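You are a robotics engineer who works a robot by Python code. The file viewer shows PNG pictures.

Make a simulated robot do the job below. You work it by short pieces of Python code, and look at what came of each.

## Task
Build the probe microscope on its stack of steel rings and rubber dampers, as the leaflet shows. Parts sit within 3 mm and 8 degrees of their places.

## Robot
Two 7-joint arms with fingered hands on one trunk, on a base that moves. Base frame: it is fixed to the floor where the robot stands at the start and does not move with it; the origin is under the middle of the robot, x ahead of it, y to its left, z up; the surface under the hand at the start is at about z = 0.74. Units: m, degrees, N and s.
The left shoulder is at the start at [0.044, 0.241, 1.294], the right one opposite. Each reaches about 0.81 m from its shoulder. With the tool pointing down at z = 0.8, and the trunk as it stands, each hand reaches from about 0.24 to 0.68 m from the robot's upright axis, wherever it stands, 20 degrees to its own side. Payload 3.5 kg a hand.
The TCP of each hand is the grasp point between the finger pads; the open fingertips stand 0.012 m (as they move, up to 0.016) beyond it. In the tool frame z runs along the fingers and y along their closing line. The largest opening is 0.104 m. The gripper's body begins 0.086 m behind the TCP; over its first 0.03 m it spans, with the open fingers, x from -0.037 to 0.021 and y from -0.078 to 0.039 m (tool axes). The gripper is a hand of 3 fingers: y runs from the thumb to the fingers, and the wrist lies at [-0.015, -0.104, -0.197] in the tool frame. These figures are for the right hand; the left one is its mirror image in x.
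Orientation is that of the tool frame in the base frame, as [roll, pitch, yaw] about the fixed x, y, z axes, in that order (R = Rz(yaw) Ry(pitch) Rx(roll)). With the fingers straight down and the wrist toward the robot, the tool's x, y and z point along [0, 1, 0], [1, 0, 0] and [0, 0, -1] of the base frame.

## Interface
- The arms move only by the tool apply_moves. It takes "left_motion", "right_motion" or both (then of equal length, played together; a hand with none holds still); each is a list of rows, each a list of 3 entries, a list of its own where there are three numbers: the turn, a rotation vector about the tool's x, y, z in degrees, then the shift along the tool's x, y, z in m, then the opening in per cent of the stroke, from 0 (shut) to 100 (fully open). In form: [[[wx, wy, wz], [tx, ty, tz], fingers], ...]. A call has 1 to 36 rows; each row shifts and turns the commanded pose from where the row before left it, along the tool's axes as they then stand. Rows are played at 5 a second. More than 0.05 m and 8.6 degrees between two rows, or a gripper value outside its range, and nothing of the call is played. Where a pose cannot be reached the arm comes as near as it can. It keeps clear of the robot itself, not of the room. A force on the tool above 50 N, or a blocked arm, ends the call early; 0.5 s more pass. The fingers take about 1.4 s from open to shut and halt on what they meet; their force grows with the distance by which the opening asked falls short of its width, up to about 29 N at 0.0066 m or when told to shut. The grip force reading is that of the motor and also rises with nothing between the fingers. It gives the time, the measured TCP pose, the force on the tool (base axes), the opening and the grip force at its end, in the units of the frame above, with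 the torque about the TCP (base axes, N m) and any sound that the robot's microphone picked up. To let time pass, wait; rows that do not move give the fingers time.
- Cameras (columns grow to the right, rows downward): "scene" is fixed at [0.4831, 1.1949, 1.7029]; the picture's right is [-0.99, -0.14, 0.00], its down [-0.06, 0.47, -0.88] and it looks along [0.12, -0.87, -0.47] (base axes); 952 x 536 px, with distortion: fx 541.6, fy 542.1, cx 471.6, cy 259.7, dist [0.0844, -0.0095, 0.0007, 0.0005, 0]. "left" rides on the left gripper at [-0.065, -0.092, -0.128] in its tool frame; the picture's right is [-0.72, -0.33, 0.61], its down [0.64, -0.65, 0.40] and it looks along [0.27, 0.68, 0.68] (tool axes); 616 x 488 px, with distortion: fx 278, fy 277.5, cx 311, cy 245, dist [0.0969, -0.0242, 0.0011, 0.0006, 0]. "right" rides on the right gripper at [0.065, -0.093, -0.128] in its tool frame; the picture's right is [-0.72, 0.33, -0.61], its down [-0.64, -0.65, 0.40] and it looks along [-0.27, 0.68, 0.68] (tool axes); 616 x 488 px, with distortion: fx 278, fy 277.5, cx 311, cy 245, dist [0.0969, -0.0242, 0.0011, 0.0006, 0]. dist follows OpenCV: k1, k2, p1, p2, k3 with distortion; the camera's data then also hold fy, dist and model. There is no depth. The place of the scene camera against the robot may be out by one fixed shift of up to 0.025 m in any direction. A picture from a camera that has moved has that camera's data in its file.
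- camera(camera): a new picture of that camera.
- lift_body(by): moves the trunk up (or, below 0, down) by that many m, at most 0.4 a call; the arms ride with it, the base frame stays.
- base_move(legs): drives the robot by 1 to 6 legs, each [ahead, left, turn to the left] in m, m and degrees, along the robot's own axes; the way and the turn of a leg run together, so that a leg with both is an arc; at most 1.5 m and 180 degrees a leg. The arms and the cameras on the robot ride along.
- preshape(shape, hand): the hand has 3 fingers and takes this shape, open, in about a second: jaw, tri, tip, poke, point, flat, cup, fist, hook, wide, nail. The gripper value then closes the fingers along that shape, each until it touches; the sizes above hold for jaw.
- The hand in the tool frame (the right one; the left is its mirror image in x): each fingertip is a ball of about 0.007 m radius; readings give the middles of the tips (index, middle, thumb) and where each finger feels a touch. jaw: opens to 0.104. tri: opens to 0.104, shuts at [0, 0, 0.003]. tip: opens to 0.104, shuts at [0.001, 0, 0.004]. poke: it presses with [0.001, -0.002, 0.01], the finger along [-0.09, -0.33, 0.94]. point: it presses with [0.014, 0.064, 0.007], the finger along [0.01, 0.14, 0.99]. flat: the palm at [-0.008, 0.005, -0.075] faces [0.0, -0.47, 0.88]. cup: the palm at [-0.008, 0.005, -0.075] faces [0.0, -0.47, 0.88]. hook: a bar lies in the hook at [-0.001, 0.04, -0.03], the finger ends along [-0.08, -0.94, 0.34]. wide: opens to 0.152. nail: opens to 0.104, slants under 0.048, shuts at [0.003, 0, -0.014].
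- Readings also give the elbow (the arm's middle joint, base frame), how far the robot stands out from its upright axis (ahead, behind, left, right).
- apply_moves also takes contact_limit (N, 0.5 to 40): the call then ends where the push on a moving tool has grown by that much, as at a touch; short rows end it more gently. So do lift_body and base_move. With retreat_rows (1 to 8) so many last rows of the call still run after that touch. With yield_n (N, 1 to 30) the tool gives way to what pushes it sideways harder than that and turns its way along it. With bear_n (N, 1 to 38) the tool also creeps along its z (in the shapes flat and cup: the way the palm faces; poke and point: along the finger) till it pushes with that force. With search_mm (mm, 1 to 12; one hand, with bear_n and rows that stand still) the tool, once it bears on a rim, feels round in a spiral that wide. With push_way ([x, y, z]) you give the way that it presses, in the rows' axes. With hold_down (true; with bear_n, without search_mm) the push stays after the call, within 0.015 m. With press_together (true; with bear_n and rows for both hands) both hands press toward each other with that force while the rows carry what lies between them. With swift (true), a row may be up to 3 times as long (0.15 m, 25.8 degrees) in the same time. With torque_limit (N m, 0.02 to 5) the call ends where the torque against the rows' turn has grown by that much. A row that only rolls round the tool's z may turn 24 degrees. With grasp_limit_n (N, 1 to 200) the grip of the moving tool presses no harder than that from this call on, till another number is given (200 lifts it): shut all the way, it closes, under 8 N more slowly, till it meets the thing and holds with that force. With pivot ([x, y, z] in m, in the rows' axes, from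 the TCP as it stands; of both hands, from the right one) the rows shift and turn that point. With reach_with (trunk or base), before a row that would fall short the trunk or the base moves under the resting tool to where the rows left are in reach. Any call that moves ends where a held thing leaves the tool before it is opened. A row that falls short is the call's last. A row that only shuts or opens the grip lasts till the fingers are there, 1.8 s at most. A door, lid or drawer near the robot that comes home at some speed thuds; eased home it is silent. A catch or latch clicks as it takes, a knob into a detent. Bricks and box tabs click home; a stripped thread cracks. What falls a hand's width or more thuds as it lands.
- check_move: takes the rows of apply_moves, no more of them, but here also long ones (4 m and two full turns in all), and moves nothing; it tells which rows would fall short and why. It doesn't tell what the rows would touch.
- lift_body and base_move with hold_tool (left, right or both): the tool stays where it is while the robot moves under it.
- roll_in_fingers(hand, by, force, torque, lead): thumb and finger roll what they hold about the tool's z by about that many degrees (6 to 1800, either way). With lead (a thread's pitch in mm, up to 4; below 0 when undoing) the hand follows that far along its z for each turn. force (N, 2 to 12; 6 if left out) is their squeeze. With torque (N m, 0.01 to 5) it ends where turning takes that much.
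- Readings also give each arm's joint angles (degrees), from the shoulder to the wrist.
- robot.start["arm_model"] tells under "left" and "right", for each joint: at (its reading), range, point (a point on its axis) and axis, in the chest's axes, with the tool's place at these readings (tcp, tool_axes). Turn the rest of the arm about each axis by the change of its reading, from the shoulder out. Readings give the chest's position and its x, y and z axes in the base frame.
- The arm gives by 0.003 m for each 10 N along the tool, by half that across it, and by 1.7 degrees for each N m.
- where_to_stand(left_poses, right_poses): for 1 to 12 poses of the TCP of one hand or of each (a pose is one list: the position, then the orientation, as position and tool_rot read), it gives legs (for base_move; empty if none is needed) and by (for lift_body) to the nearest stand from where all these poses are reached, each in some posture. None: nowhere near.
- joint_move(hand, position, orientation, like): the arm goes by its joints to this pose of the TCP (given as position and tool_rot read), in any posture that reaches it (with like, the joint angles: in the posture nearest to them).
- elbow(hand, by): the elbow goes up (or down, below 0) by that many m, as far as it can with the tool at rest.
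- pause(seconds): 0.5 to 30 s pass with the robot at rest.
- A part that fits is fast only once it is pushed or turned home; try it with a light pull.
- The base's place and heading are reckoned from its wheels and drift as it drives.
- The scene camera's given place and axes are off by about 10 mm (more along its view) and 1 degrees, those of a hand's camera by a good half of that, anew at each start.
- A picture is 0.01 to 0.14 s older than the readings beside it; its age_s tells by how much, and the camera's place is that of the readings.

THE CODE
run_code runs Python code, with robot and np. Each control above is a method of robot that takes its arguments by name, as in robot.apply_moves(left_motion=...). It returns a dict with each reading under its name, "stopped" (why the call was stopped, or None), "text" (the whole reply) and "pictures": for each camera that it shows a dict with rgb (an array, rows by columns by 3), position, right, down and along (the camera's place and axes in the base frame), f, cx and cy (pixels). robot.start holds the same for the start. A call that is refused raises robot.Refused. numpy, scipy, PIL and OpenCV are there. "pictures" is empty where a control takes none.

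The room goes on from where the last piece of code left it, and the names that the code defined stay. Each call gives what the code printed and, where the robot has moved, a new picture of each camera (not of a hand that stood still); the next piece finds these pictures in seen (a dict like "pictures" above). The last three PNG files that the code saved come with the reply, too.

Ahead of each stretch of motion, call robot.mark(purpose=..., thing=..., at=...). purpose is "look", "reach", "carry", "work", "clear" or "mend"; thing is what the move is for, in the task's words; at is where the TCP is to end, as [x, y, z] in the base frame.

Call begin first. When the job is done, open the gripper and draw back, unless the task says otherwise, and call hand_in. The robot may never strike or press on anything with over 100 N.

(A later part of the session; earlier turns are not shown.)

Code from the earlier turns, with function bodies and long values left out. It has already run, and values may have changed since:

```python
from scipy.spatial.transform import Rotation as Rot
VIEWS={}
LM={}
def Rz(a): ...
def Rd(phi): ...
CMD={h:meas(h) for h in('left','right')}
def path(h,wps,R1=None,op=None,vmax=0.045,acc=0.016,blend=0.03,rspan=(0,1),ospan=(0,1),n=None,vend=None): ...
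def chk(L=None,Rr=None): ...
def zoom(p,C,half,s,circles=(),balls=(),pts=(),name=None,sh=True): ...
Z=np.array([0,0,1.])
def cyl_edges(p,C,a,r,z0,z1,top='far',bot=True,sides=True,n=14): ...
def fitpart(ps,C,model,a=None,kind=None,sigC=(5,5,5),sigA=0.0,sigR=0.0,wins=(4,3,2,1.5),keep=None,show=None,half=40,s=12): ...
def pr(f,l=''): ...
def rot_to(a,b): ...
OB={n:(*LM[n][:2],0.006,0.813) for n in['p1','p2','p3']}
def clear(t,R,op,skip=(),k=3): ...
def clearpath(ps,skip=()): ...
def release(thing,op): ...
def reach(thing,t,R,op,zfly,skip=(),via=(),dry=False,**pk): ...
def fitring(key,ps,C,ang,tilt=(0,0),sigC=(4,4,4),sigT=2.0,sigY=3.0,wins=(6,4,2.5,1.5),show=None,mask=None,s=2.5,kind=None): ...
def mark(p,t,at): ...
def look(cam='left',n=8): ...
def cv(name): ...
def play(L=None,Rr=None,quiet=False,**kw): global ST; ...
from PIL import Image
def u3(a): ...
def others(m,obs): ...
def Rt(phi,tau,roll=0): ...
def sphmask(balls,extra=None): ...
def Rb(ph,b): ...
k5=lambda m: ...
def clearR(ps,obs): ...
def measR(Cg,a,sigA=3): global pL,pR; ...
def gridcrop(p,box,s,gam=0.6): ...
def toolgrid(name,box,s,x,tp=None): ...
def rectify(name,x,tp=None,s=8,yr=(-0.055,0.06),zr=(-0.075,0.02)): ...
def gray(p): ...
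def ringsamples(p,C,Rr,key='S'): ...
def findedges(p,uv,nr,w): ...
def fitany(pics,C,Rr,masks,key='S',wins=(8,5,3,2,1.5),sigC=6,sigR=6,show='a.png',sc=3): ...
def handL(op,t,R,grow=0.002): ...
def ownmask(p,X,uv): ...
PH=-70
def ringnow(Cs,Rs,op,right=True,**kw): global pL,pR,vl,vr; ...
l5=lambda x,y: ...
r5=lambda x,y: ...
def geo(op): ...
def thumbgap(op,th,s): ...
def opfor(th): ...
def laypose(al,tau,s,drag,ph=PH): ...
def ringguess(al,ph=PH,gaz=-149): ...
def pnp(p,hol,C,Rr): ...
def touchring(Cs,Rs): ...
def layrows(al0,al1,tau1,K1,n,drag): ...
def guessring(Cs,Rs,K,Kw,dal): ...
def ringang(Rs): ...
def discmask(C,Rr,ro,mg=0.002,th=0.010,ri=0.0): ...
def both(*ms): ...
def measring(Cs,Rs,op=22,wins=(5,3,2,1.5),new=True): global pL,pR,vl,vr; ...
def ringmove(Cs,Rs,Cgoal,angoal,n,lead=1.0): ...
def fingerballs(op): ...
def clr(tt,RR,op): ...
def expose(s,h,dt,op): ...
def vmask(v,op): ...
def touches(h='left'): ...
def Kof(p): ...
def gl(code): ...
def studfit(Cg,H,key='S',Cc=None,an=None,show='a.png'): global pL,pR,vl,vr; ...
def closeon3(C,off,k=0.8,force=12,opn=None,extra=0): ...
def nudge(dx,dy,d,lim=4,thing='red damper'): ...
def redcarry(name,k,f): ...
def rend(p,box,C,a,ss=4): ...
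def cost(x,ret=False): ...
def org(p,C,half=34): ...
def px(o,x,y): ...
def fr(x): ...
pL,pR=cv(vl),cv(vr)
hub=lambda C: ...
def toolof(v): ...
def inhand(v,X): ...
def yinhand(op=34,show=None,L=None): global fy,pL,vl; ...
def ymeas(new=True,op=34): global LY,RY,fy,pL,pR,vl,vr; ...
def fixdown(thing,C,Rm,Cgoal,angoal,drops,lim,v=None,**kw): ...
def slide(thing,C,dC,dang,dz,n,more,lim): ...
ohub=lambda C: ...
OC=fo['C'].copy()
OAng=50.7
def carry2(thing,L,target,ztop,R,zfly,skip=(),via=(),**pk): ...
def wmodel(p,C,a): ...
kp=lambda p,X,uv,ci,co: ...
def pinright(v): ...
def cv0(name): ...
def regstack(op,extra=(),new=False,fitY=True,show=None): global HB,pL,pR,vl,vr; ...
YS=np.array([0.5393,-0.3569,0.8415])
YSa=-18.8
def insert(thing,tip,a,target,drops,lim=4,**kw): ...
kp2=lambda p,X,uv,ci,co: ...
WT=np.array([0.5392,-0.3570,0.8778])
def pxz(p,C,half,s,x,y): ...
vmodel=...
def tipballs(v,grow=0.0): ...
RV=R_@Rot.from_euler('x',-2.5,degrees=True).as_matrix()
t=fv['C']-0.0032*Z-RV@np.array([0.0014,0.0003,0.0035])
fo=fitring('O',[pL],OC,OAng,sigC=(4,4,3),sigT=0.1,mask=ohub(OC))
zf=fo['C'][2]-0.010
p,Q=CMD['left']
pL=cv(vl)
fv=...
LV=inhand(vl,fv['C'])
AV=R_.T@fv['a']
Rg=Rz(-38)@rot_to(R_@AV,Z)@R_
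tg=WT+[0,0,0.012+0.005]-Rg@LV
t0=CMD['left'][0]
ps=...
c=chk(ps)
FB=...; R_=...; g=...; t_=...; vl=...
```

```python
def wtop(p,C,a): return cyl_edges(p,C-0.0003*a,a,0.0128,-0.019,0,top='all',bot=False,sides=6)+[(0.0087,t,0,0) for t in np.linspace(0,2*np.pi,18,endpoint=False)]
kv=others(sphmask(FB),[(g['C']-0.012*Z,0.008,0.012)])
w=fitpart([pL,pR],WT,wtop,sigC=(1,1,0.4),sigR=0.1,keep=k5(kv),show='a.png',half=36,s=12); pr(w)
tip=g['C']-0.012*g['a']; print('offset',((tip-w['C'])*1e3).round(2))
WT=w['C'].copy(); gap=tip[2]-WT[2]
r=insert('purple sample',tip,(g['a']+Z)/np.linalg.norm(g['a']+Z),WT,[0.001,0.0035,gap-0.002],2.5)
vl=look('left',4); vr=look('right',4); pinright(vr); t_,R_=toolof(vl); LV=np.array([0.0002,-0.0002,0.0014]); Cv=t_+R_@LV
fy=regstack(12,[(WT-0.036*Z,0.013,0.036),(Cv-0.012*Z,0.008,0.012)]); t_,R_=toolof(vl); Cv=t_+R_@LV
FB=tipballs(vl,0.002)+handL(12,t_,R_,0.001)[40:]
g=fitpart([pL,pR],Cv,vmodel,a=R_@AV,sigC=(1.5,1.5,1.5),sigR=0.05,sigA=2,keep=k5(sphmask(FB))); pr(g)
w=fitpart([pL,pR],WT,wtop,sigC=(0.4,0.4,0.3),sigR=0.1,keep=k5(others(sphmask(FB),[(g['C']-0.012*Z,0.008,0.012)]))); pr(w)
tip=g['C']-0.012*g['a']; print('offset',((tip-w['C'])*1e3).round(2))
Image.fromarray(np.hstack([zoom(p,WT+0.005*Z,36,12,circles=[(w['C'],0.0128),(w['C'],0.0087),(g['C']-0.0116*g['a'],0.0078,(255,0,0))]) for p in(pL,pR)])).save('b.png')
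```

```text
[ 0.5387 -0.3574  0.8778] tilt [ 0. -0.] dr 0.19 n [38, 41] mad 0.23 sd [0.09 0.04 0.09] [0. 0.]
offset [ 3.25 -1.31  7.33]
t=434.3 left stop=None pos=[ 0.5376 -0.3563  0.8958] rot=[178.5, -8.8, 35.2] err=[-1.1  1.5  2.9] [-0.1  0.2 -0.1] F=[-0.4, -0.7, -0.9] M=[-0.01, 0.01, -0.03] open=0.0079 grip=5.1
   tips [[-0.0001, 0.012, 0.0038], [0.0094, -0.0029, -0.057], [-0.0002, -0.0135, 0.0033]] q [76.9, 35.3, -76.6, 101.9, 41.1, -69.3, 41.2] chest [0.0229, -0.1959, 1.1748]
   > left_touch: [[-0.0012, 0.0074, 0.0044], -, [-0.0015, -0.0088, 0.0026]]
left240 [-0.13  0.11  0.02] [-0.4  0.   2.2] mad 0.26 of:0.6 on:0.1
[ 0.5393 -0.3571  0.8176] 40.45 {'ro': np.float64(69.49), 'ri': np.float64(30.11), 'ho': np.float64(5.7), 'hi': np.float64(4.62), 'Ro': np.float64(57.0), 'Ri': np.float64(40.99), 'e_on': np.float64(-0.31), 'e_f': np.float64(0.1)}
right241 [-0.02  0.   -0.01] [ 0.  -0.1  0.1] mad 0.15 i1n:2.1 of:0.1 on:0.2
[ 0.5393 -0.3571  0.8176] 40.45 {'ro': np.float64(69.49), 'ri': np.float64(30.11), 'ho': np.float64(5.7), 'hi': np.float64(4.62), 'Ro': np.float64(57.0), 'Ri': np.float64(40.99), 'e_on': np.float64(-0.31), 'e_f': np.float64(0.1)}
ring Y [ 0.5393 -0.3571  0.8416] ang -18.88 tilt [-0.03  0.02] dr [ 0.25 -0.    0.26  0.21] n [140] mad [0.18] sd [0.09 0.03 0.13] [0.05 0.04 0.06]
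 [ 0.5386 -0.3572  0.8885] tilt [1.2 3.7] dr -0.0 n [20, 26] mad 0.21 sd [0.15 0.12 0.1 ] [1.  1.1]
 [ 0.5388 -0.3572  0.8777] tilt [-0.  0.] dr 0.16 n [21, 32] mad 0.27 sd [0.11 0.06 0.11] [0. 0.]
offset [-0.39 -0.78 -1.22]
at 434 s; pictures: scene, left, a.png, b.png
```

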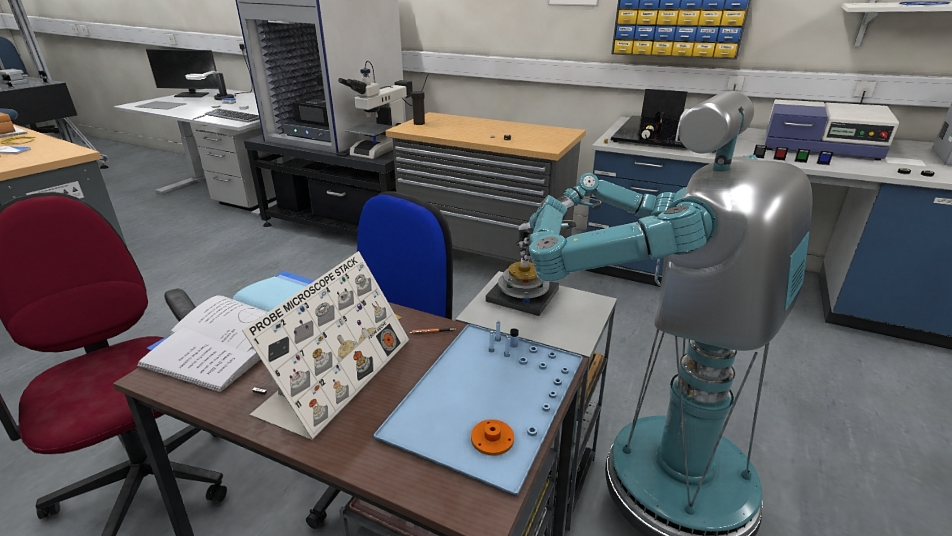

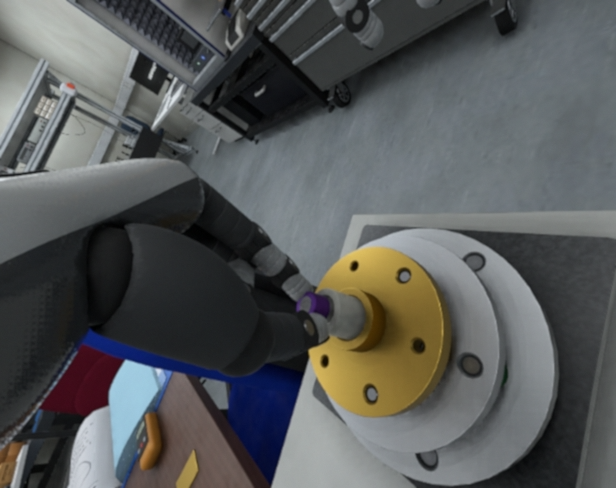

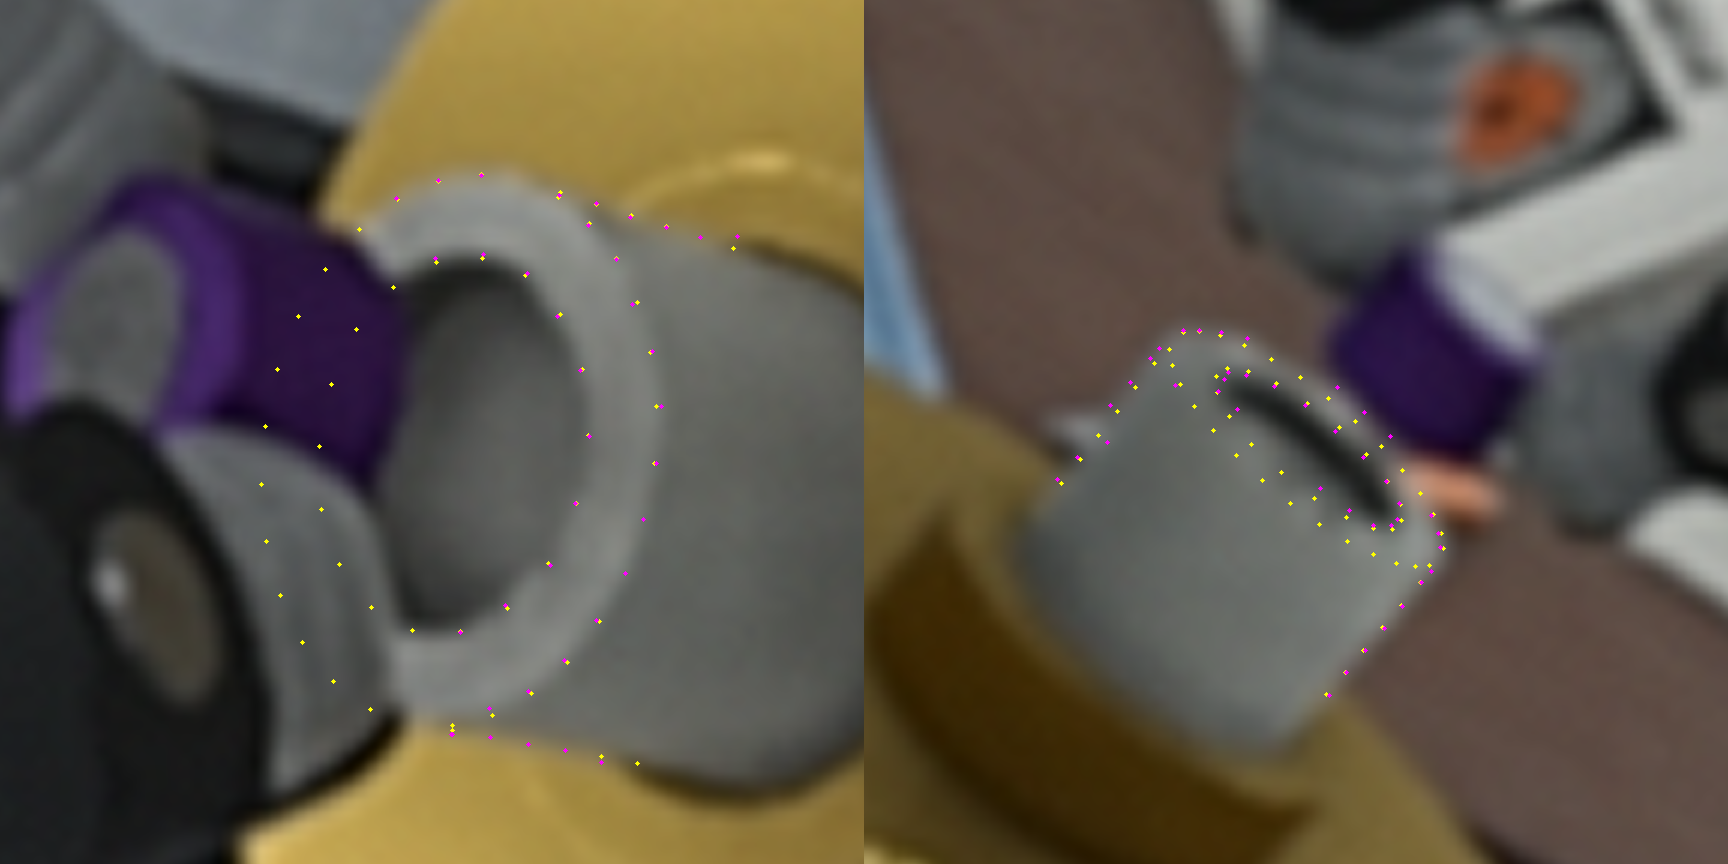

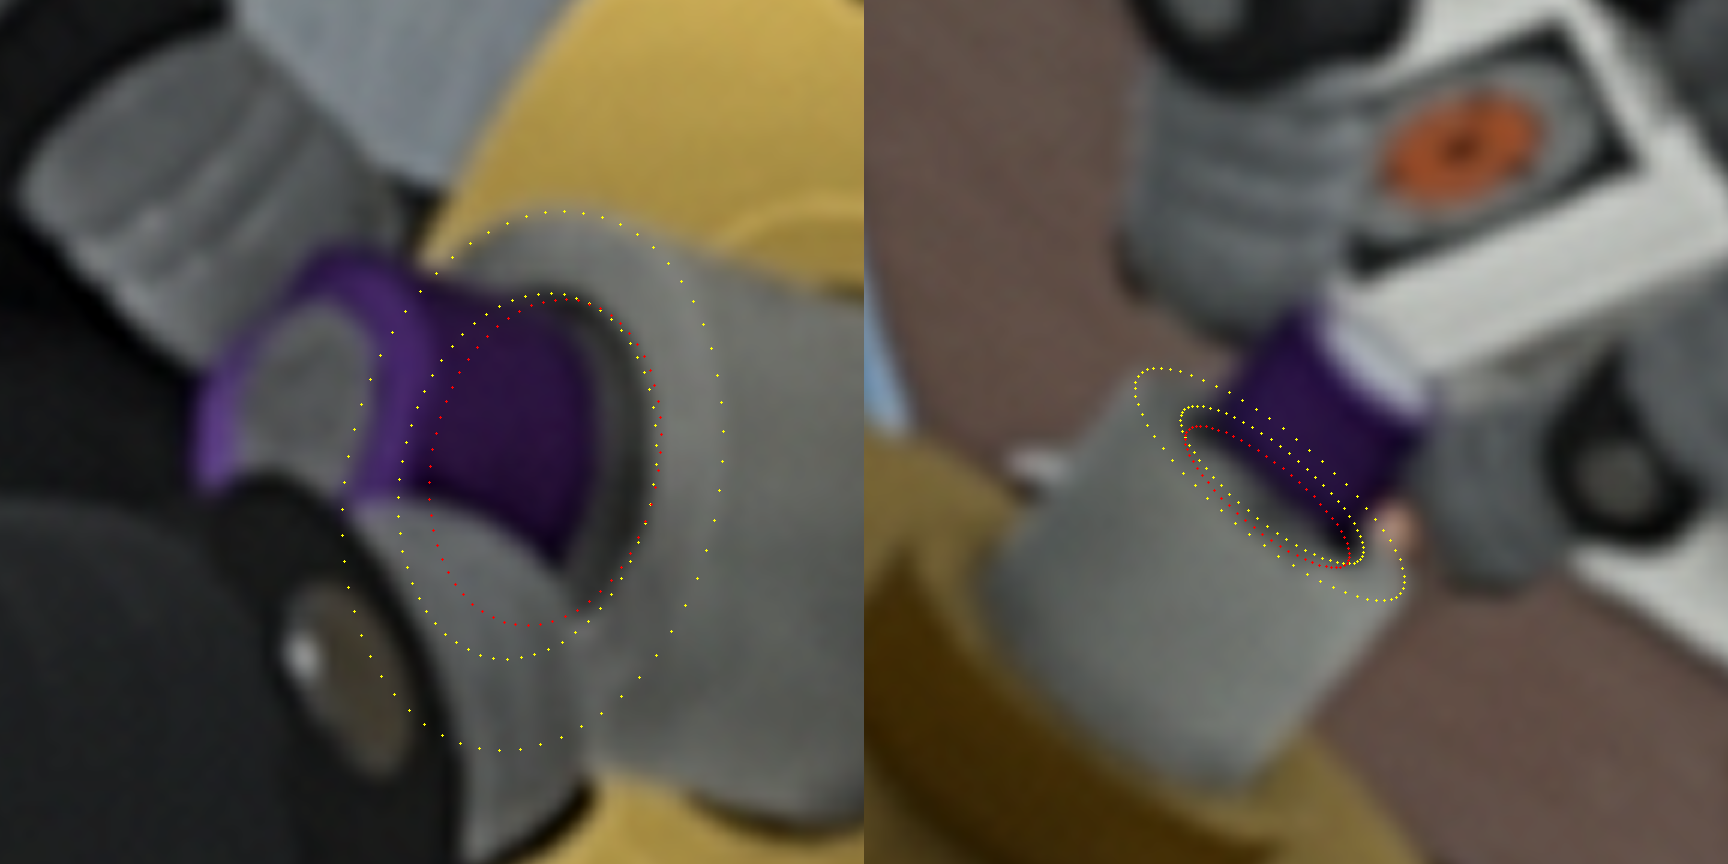

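```python
def vm2(p,C,a): return cyl_edges(p,C,a,0.0078,-0.0116,-0.0003,top='far',sides=6)
def vfit():
    global g,w,tip
    t_,R_=toolof(vl); Cv=t_+R_@LV; FB=tipballs(vl,0.001)+handL(12,t_,R_,0.001)[40:]
    g=fitpart([pL,pR],Cv,vm2,a=R_@AV,kind='v',sigC=(1,1,1),sigR=0.05,sigA=1,keep=k5(sphmask(FB)),wins=(2.5,2,1.5)); pr(g)
    tip=g['C']-0.012*g['a']; print('offset',((tip-WT)*1e3).round(2),'by hand only',((Cv-0.012*R_@AV-WT)*1e3).round(2))
    Image.fromarray(np.hstack([zoom(p,WT+0.005*Z,36,12,circles=[(WT,0.0128),(WT,0.0087),(g['C']-0.0116*g['a'],0.0078,(255,0,0)),(g['C'],0.005,(255,0,0))]) for p in(pL,pR)])).save('b.png')
LV=np.array([0.0,-0.0004,0.0012]); vfit()
```

```text
[ 0.5386 -0.3573  0.8924] tilt [0.4 0.9] dr -0.04 n [16, 4] mad 0.11 sd [0.21 0.12 0.18] [0.9 0.8]
offset [-0.24 -0.05  2.66] by hand only [-0.2   0.01  2.49]
at 434 s; pictures: b.png
```

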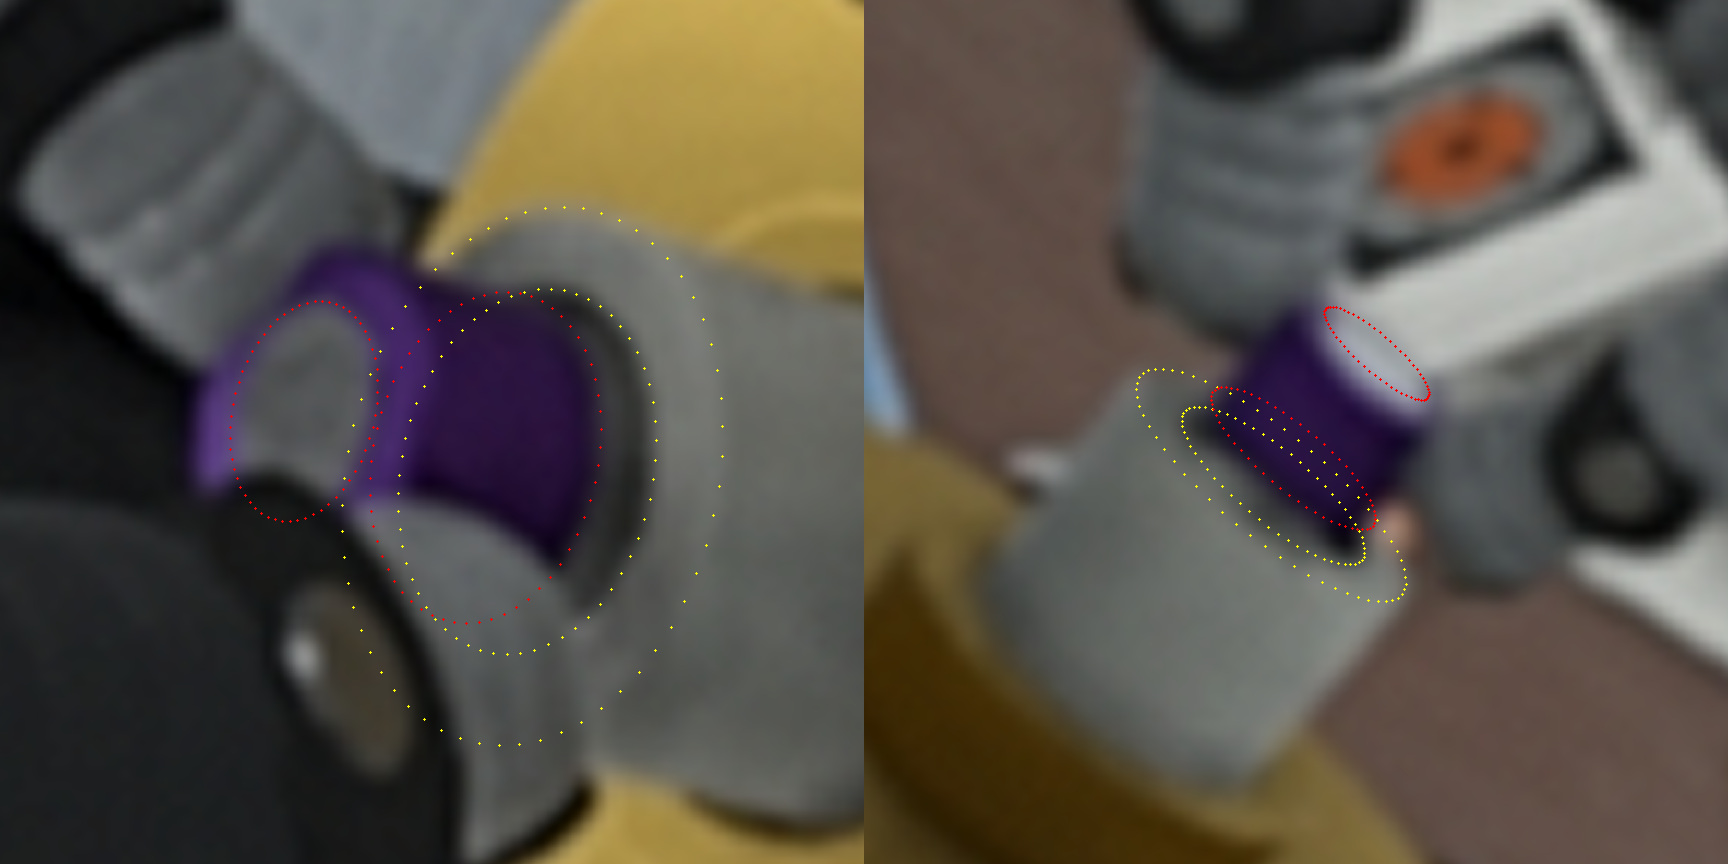

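```python
r=insert('purple sample',tip+[0.0001,0,0],Z,WT,[0.0015,0.003,0.0045,0.0062],2.0)
vl=look('left',4); vr=look('right',4); pinright(vr); t_,R_=toolof(vl); Cv=t_+R_@LV
fy=regstack(12,[(WT-0.036*Z,0.013,0.036),(Cv-0.012*Z,0.008,0.012)]); t_,R_=toolof(vl); Cv=t_+R_@LV
print(((Cv-0.012*R_@AV-WT)*1e3).round(2))
Image.fromarray(np.hstack([zoom(p,WT+0.005*Z,36,12,circles=[(WT,0.0128),(WT,0.0087),(Cv,0.005,(255,0,0))]) for p in(pL,pR)])).save('b.png')
```

```text
t=436.0 left stop=stopped in row 4 (left hand): the force on the tool changed by as much as was asked; the commanded pose now lies on the row's line, as far along as the tool got pos=[ 0.5371 -0.3567  0.8901] rot=[178.5, -8.9, 35.2] err=[-1.6  0.8  2.8] [ 0.2  0.  -0. ] F=[0.0, 0.3, 0.3] M=[0.01, -0.02, 0.01] open=0.0079 grip=4.8
   tips [[-0.0001, 0.012, 0.0038], [0.0091, -0.0026, -0.0573], [-0.0004, -0.0139, 0.0026]] q [76.4, 35.2, -76.8, 101.6, 40.6, -68.9, 41.3] chest [0.0228, -0.1958, 1.1748]
   > left_touch: [[-0.0006, 0.0073, 0.004], -, [-0.0018, -0.0089, 0.0043]]
left242 [ 0.05  0.01 -0.03] [0.  0.5 1.3] mad 0.22 of:0.1 on:0.0
[ 0.5393 -0.3571  0.8176] 40.45 {'ro': np.float64(69.49), 'ri': np.float64(30.11), 'ho': np.float64(5.7), 'hi': np.float64(4.62), 'Ro': np.float64(57.0), 'Ri': np.float64(40.99), 'e_on': np.float64(-0.31), 'e_f': np.float64(0.1)}
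right243 [-0.02 -0.   -0.01] [ 0.  -0.2  0.1] mad 0.18 i1n:2.0 of:0.1 on:0.2
[ 0.5393 -0.3571  0.8176] 40.45 {'ro': np.float64(69.49), 'ri': np.float64(30.11), 'ho': np.float64(5.7), 'hi': np.float64(4.62), 'Ro': np.float64(57.0), 'Ri': np.float64(40.99), 'e_on': np.float64(-0.31), 'e_f': np.float64(0.1)}
ring Y [ 0.5393 -0.3569  0.8414] ang -18.88 tilt [-0.02  0.  ] dr [ 0.14 -0.    0.29  0.2 ] n [141] mad [0.18] sd [0.1  0.03 0.12] [0.05 0.04 0.06]
[ 0.21  0.03 -2.49]
at 436 s; pictures: scene, left, b.png
```

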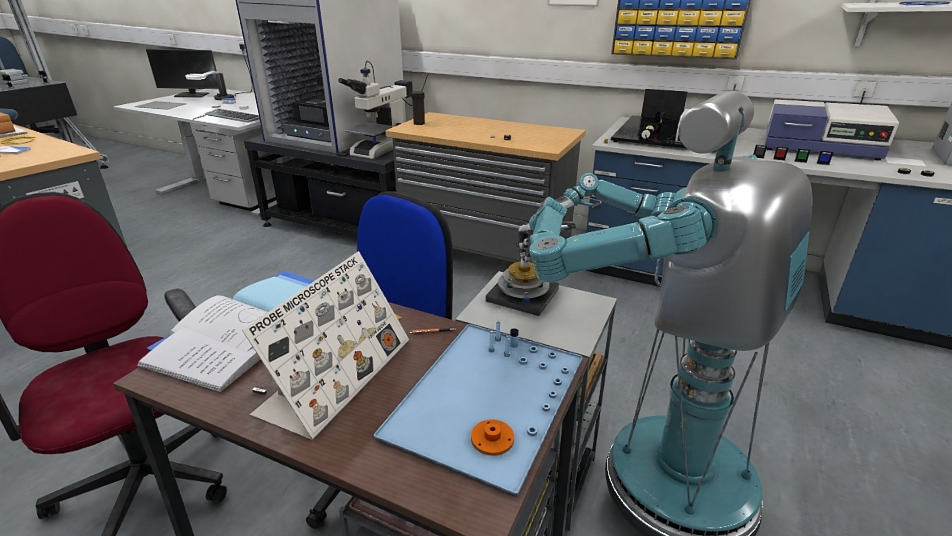

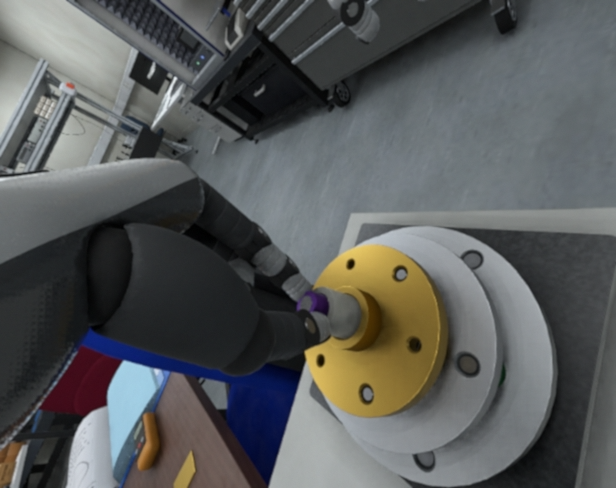

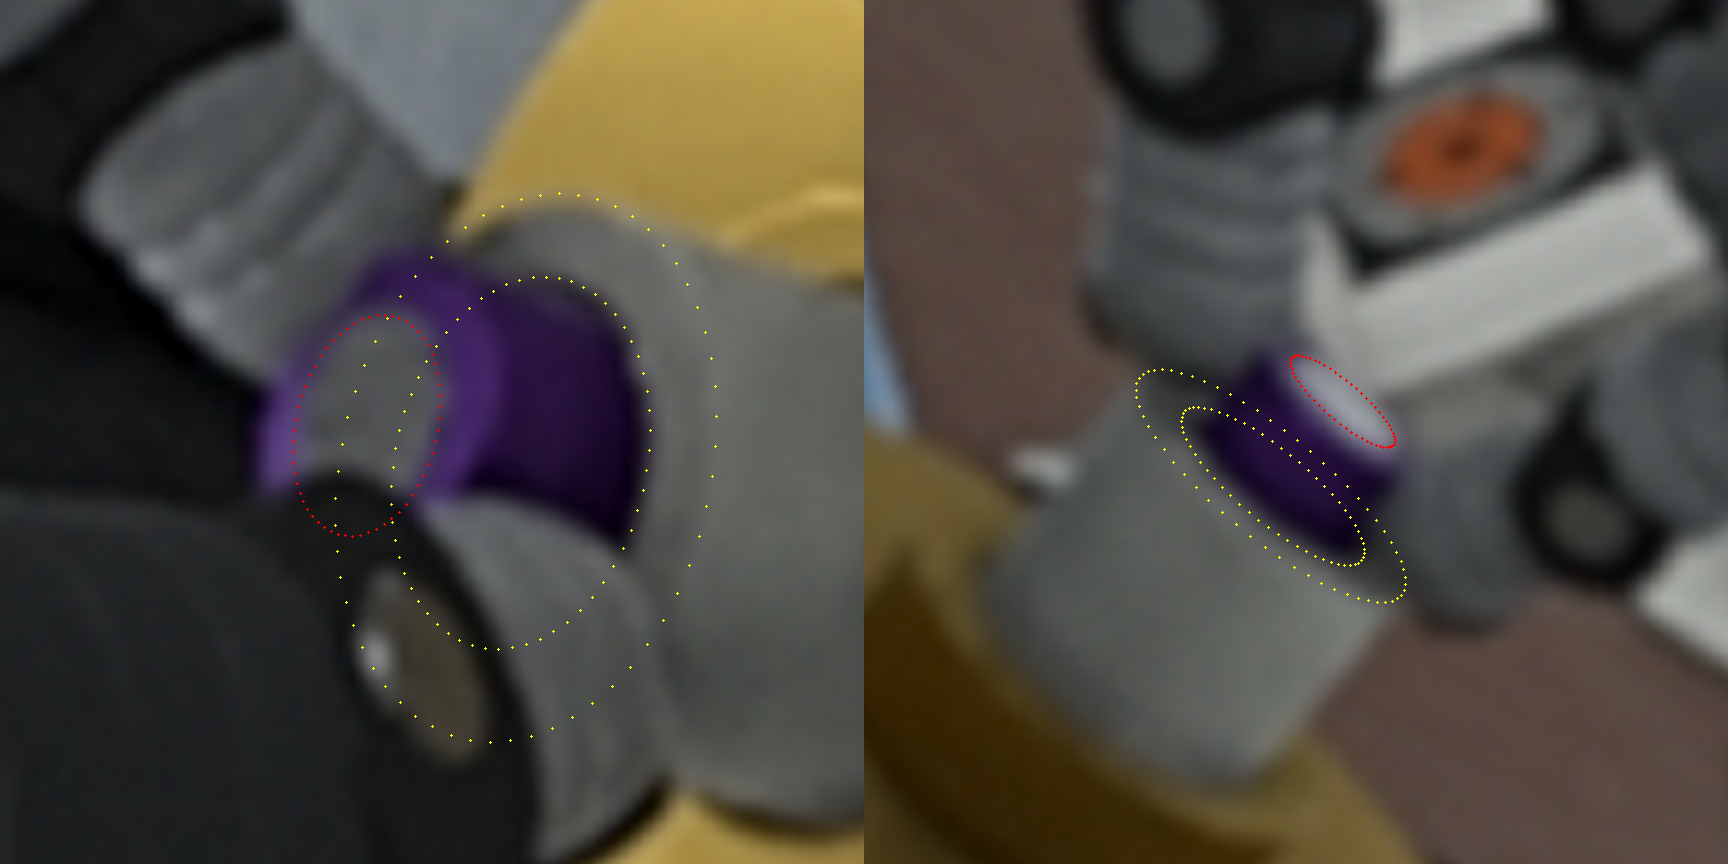

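```python
CMD['left']=toolof(vl); r=release('purple sample',28)
vl=look('left',4); vr=look('right',4); pinright(vr)
fy=regstack(28,[(WT-0.036*Z,0.013,0.036),(WT,0.008,0.009)]); t_,R_=toolof(vl)
g=fitpart([pL,pR],WT+0.008*Z,vmodel,sigC=(1,1,1),sigR=0.05,sigA=1,keep=lambda p,X,uv,ci,co:sphmask(tipballs(vl,0.002))(p,X,uv)&(X[:,2]>WT[2]+0.002),wins=(2.5,2,1.5),show='a.png',half=36,s=12); pr(g); print((g['C']-WT)*1e3)
print([k for k in VIEWS if k.startswith('left')][-24:])
p=cv('left205'); ims=[]
for n in('p3','p1'):
    P=LM[n]; ims.append(zoom(p,P-0.032*Z,85,5,circles=[(P,0.0025),(P-0.007*Z,0.005),(np.r_[P[:2],0.751],0.005),(np.r_[P[:2],0.751],0.008),(np.r_[P[:2],0.745],0.008)]))
Image.fromarray(np.hstack(ims)).save('b.png')
```

```text
left244 [ 0.06 -0.   -0.03] [0.  0.5 1.2] mad 0.22 of:0.1 on:0.0
[ 0.5393 -0.3571  0.8176] 40.45 {'ro': np.float64(69.49), 'ri': np.float64(30.11), 'ho': np.float64(5.7), 'hi': np.float64(4.62), 'Ro': np.float64(57.0), 'Ri': np.float64(40.99), 'e_on': np.float64(-0.31), 'e_f': np.float64(0.1)}
right245 [-0.02 -0.   -0.01] [ 0.  -0.2  0.1] mad 0.12 i1n:2.0 of:0.1 on:0.1
[ 0.5393 -0.3571  0.8176] 40.45 {'ro': np.float64(69.49), 'ri': np.float64(30.11), 'ho': np.float64(5.7), 'hi': np.float64(4.62), 'Ro': np.float64(57.0), 'Ri': np.float64(40.99), 'e_on': np.float64(-0.31), 'e_f': np.float64(0.1)}
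ring Y [ 0.5393 -0.357   0.8413] ang -18.87 tilt [-0.01  0.  ] dr [0.18 0.   0.29 0.21] n [131] mad [0.15] sd [0.1  0.03 0.12] [0.05 0.04 0.06]
 [ 0.5394 -0.3576  0.8856] tilt [-0.   0.1] dr 0.02 n [31, 33] mad 0.18 sd [0.11 0.06 0.08] [0.5 0.6]
[ 0.6694 -0.1654  7.8005]
['left207', 'left209', 'left211', 'left213', 'left215', 'left216', 'left217', 'left218', 'left219', 'left220', 'left222', 'left224', 'left226', 'left228', 'left229', 'left231', 'left234', 'left235', 'left236', 'left237', 'left238', 'left240', 'left242', 'left244']
at 438 s; pictures: scene, left, a.png, b.png
```

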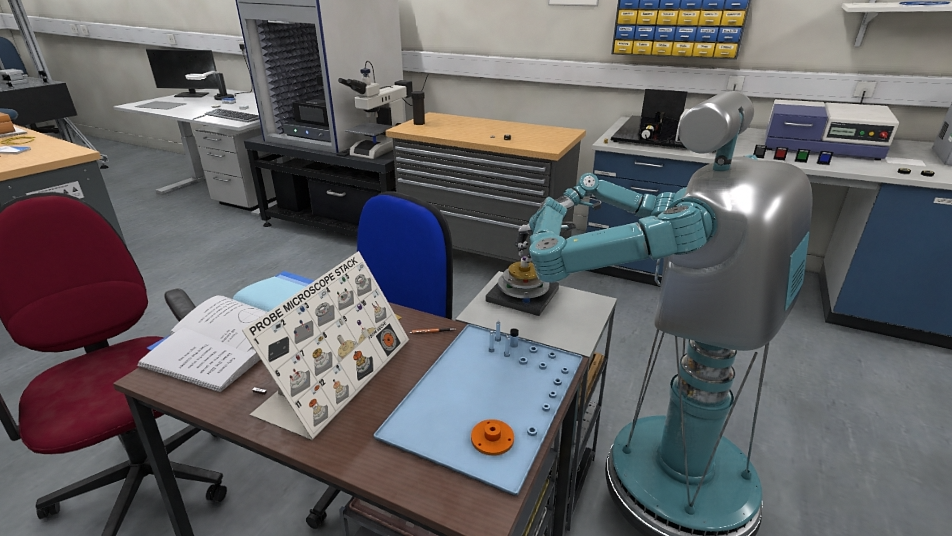

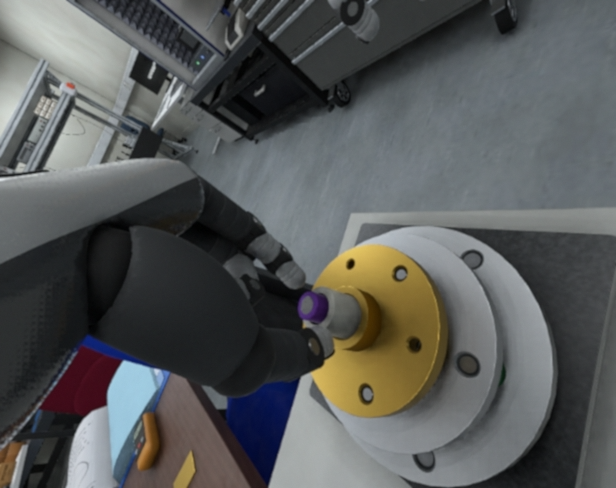

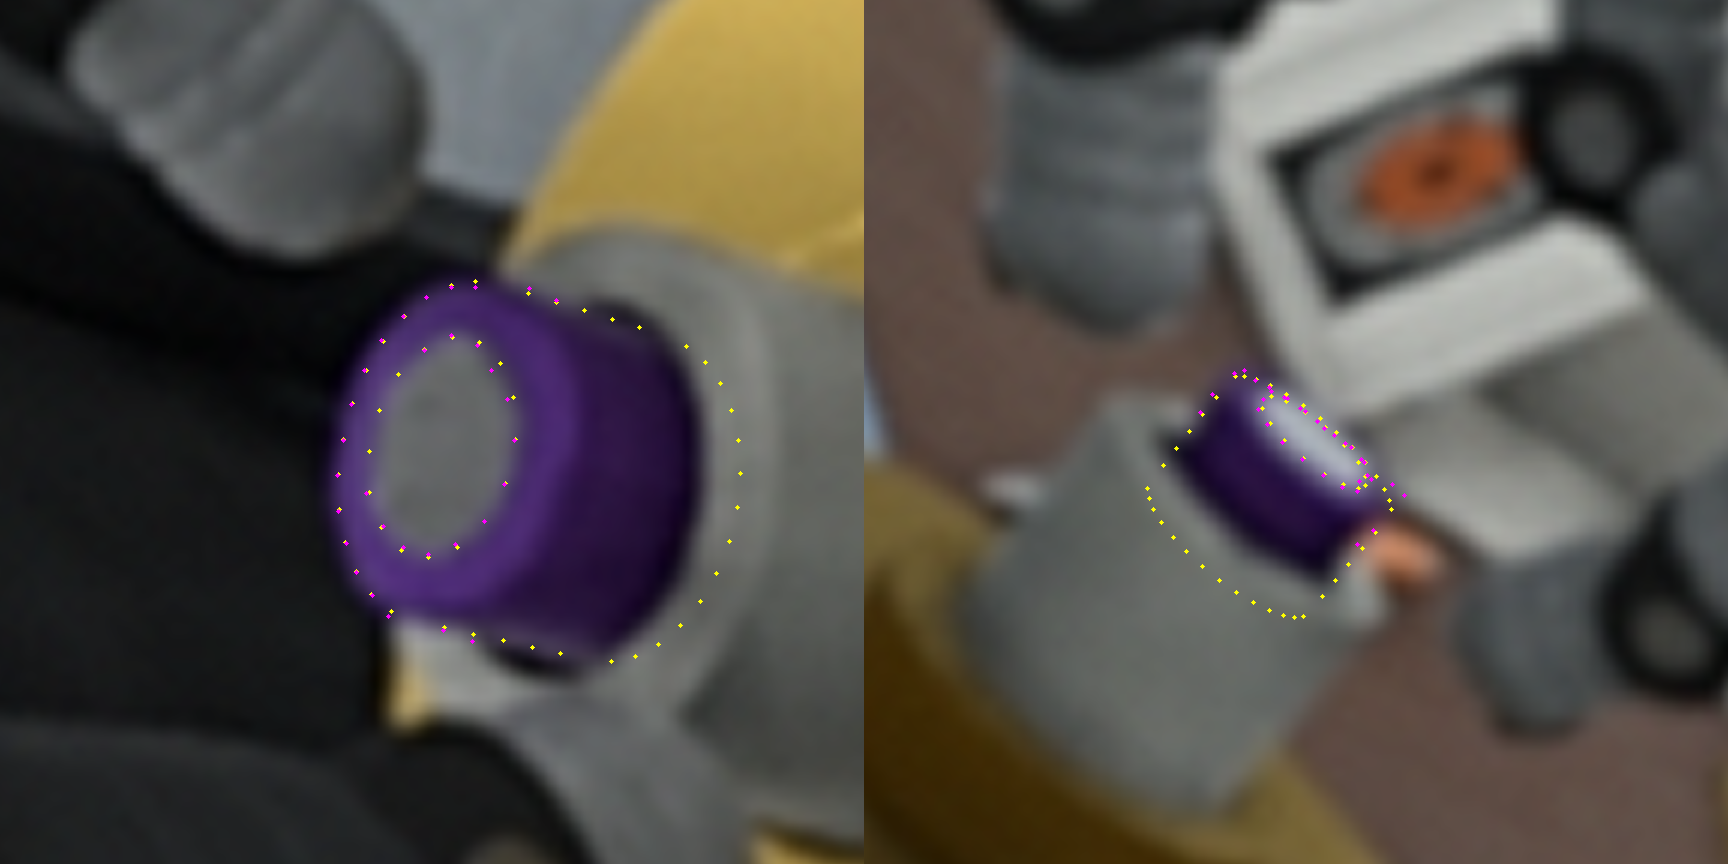

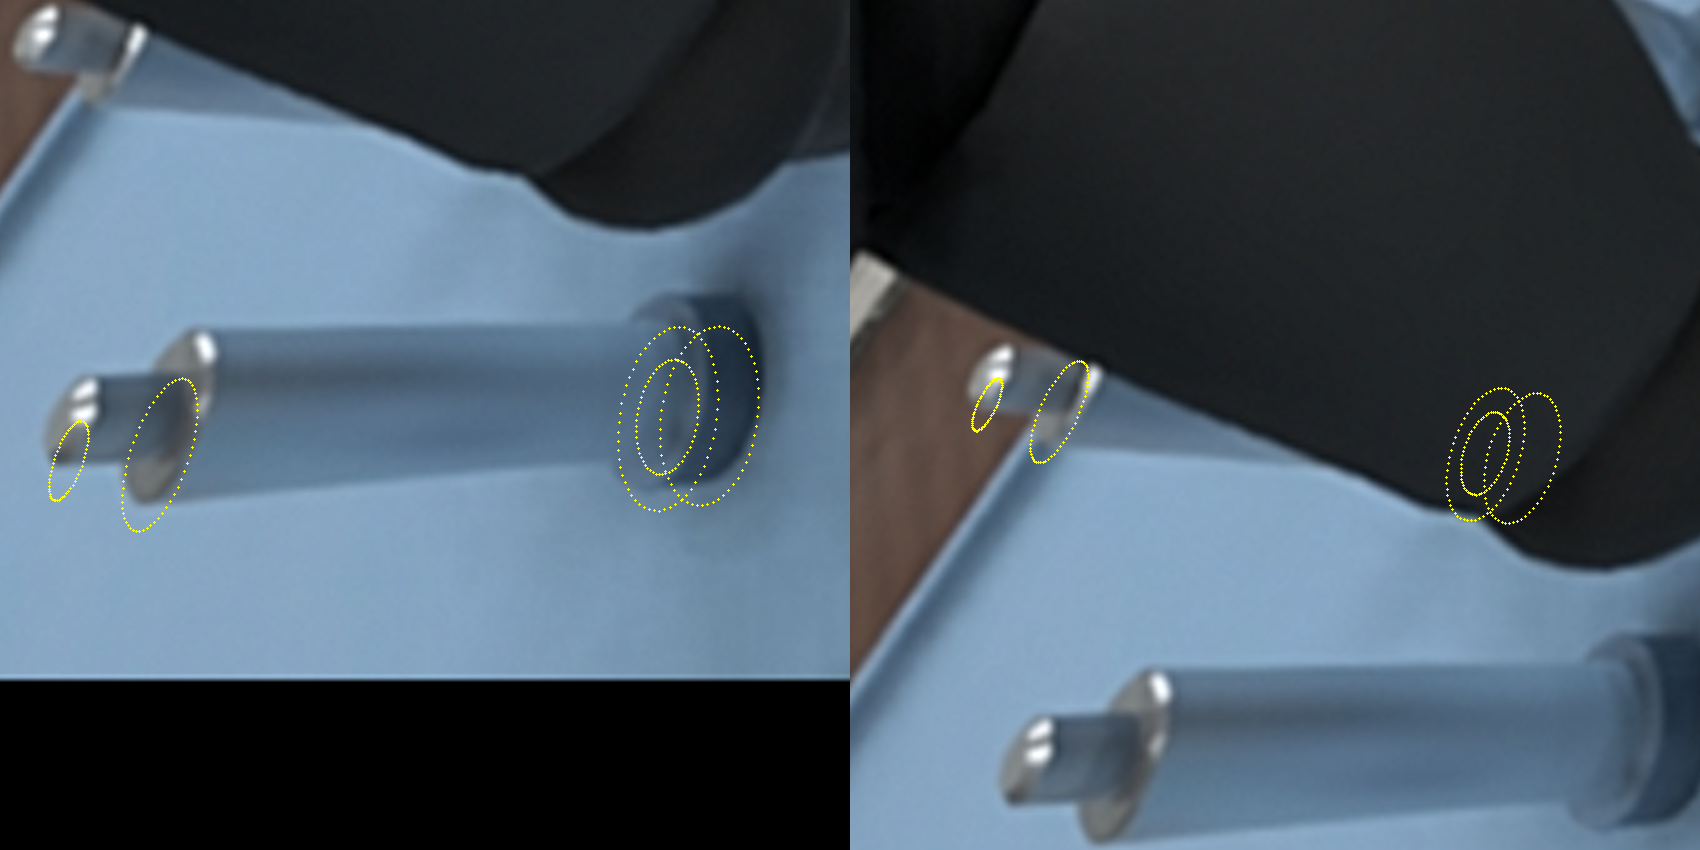

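```python
OB['V2']=(WT[0],WT[1],0.008,0.886)
PR,PP,PLn=0.006,0.003,0.052   # body radius, pin radius, body length; C = shoulder centre
def pmodel(p,C,a,bot=False):
    E=cyl_edges(p,C,a,PR,-PLn+0.002,-0.002,top=None,bot=False,sides=16)+cyl_edges(p,C-0*a,a,PR-0.0002,-0.001,-0.0003,top='all',bot=False,sides=False,n=8)
    E+=cyl_edges(p,C,a,PP,0.001,0.0072,top=None,bot=False,sides=3)+cyl_edges(p,C,a,PP-0.0004,0.007,0.0078,top='far',bot=False,sides=False,n=6)
    return E
notown=lambda p,X,uv,ci,co:(ci.mean(1)>55)&(co.mean(1)>55)
ims=[]
for v,n in(('left203','p3'),('left205','p3'),('left203','p2'),('left203','p1')):
    P=LM[n]+[0.0022,-0.0012,-0.008]; f=fitpart([cv(v)],P,pmodel,sigC=(3,3,1),sigR=0.4,keep=notown,wins=(5,3,2,1.5),show='c.png',half=75,s=6); pr(f,v+n); ims.append(np.array(Image.open('c.png')))
Image.fromarray(np.vstack([np.hstack(ims[:2]),np.hstack(ims[2:])])).resize((1400,1400)).save('a.png')
PH=[YS+0.040*u3(YSa+60+120*k) for k in range(3)]; print(PH)
for n in('p1','p2','p3'):
    print(n,[(ph,clear(np.r_[LM[n][:2],0.80],Rd(ph),24,skip=[n])[0]) for ph in(-15,-30,-45,-60,-75)])
```

```text
left203p3 [ 0.5661 -0.0199  0.8038] tilt [ 0. -0.] dr 0.01 n [59] mad 0.11 sd [0.95 0.47 0.86] [0. 0.]
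left205p3 [ 0.5649 -0.0216  0.8045] tilt [ 0. -0.] dr 0.02 n [55] mad 0.1 sd [1.01 0.51 0.54] [0. 0.]
left203p2 [ 0.5992 -0.0907  0.8045] tilt [0. 0.] dr -0.06 n [40] mad 0.12 sd [1.23 0.04 0.89] [0. 0.]
Traceback (most recent call last):
  File "code271", line 11, in <module>
    P=LM[n]+[0.0022,-0.0012,-0.008]; f=fitpart([cv(v)],P,pmodel,sigC=(3,3,1),sigR=0.4,keep=notown,wins=(5,3,2,1.5),show='c.png',half=75,s=6); pr(f,v+n); ims.append(np.array(Image.open('c.png')))
                                       ~~~~~~~^^^^^^^^^^^^^^^^^^^^^^^^^^^^^^^^^^^^^^^^^^^^^^^^^^^^^^^^^^^^^^^^^^^^^^^^^^^^^^^^^^^^^^^^^^^^^^
  File "code23", line 51, in fitpart
    o=least_squares(f,x,x_scale=np.r_[[1e-3]*3,.02,.02,1e-3]); x=o.x
  File "code23", line 50, in f
    r=np.concatenate(r); return np.r_[r/np.sqrt(np.sqrt(1+(r/(win*0.8))**2)*np.sqrt(1+(r/(win*2))**2)),x/sg]
ValueError: need at least one array to concatenate
at 438 s; pictures: c.png
```

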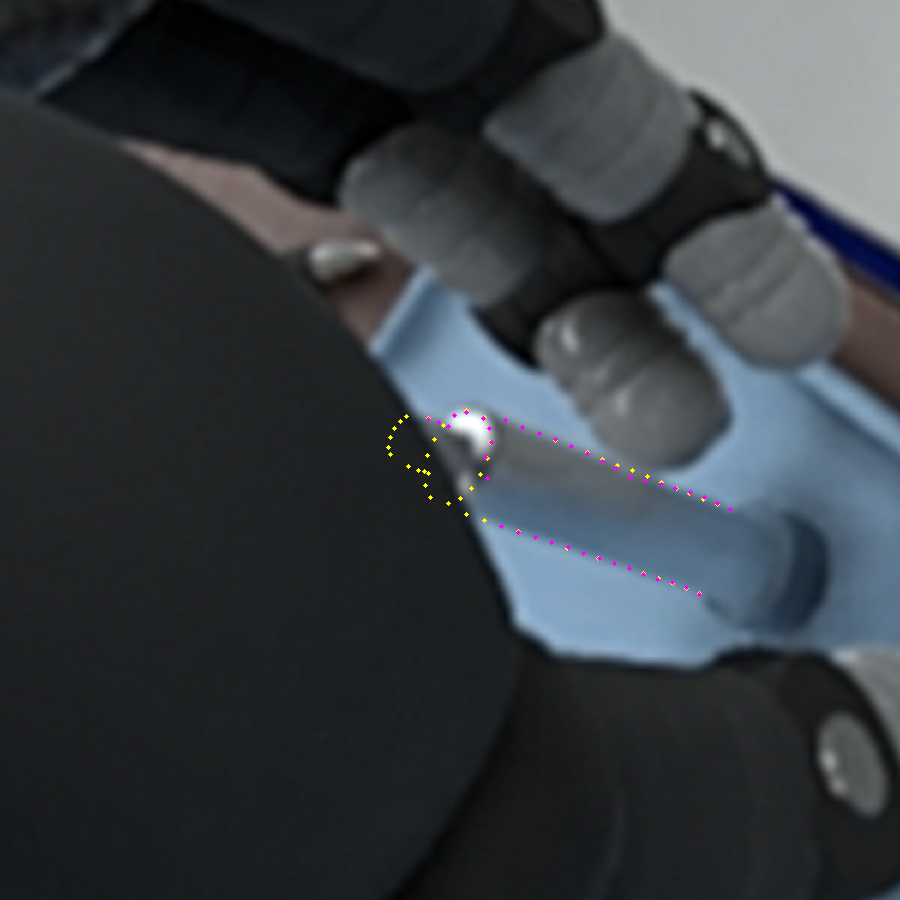

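```python
PT={'p1':np.array([0.611,-0.0355,0.8045]),'p2':np.array([0.5985,-0.0903,0.8045]),'p3':np.array([0.5652,-0.0208,0.8045])}
for n,P in PT.items(): OB[n]=(P[0],P[1],0.0062,0.8128)
OB['k']=(0.548,-0.0708,0.012,0.796)
PH=[YS+0.040*u3(YSa+60+120*k) for k in range(3)]
for n in PT: print(n,[(ph,clear(np.r_[PT[n][:2],0.80],Rd(ph),26,skip=[n])[0]) for ph in(-15,-30,-45,-60,-75)])
for k in range(3): print(k,[(ph,clear(np.r_[PH[k][:2],0.889],Rd(ph),26)[0]) for ph in(-25,-40,-50,-60,-75,-90)])
PINP=np.array([0.0003,0.0,0.0040])
def postreach(n,ph,zfly):
    global vl,pL,fp
    R=Rt(ph,-2.0); t=PT[n]-0.008*Z-R@PINP
    r=reach('steel post',t,R,28,zfly,skip=['ST','S2','Y2','Yh2',n],blend=0.025,vend=0.008)
    vl=look('left',6); pL=cv(vl); t_,R_=toolof(vl); FB=tipballs(vl,0.002)+handL(28,t_,R_,0.001)[40:]
    fp=fitpart([pL],PT[n],pmodel,sigC=(3,3,0.5),sigR=0.05,keep=k5(sphmask(FB,ownmask)),wins=(5,3,2,1.5),show='a.png',half=60,s=8); pr(fp,n)
    print((inhand(vl,fp['C']-0.008*Z)*1e3).round(1))
CMD['left']=toolof(vl); postreach('p2',-30,0.918)
```

```text
p1 [(-15, (5.2, 'p3')), (-30, (6.5, 'p3')), (-45, (11.3, 'p3')), (-60, (17.8, 'p3')), (-75, (12.6, 'p2'))]
p2 [(-15, (12.0, 'k')), (-30, (12.2, 'k')), (-45, (14.8, 'k')), (-60, (19.2, 'k')), (-75, (18.8, 'p1'))]
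p3 [(-15, (2.3, 'p1')), (-30, (1.2, 'p1')), (-45, (0.9, 'p1')), (-60, (6.0, 'p1')), (-75, (11.2, 'k'))]
0 [(-25, (17.2, 'W2')), (-40, (22.2, 'W2')), (-50, (20.2, 'W2')), (-60, (16.7, 'W2')), (-75, (11.4, 'W2')), (-90, (6.7, 'W2'))]
1 [(-25, (2.0, 'V2')), (-40, (-1.5, 'V2')), (-50, (-1.7, 'V2')), (-60, (-0.2, 'V2')), (-75, (3.4, 'W2')), (-90, (8.1, 'W2'))]
2 [(-25, (12.8, 'W2')), (-40, (8.1, 'W2')), (-50, (5.5, 'W2')), (-60, (3.6, 'W2')), (-75, (1.8, 'V2')), (-90, (2.7, 'V2'))]
14 rows, clearance [(4.9, 'W2'), (5.3, 'V2'), (10.9, 'k'), (39.4, 'p3')]
t=440.9 left stop=None pos=[ 0.5971 -0.0882  0.8014] rot=[178.0, -0.2, 60.6] err=[-1.1  2.3  0.9] [ 0.2 -0.1 -0. ] F=[0.0, 0.5, -0.8] M=[0.01, -0.01, 0.03] open=0.0321 grip=0.1
   tips [[-0.0002, 0.0217, 0.0038], [0.008, -0.0023, -0.0467], [0.0004, -0.022, 0.0026]] q [53.6, 75.5, -72.8, 109.8, 34.7, -41.8, 58.4] chest [0.0228, -0.1958, 1.175]
p2 [ 0.5983 -0.0901  0.8048] tilt [ 0. -0.] dr 0.05 n [41] mad 0.12 sd [0.47 0.05 0.45] [0. 0.]
[-0.4  1.9  3.2]
at 441 s; pictures: scene, left, a.png
```

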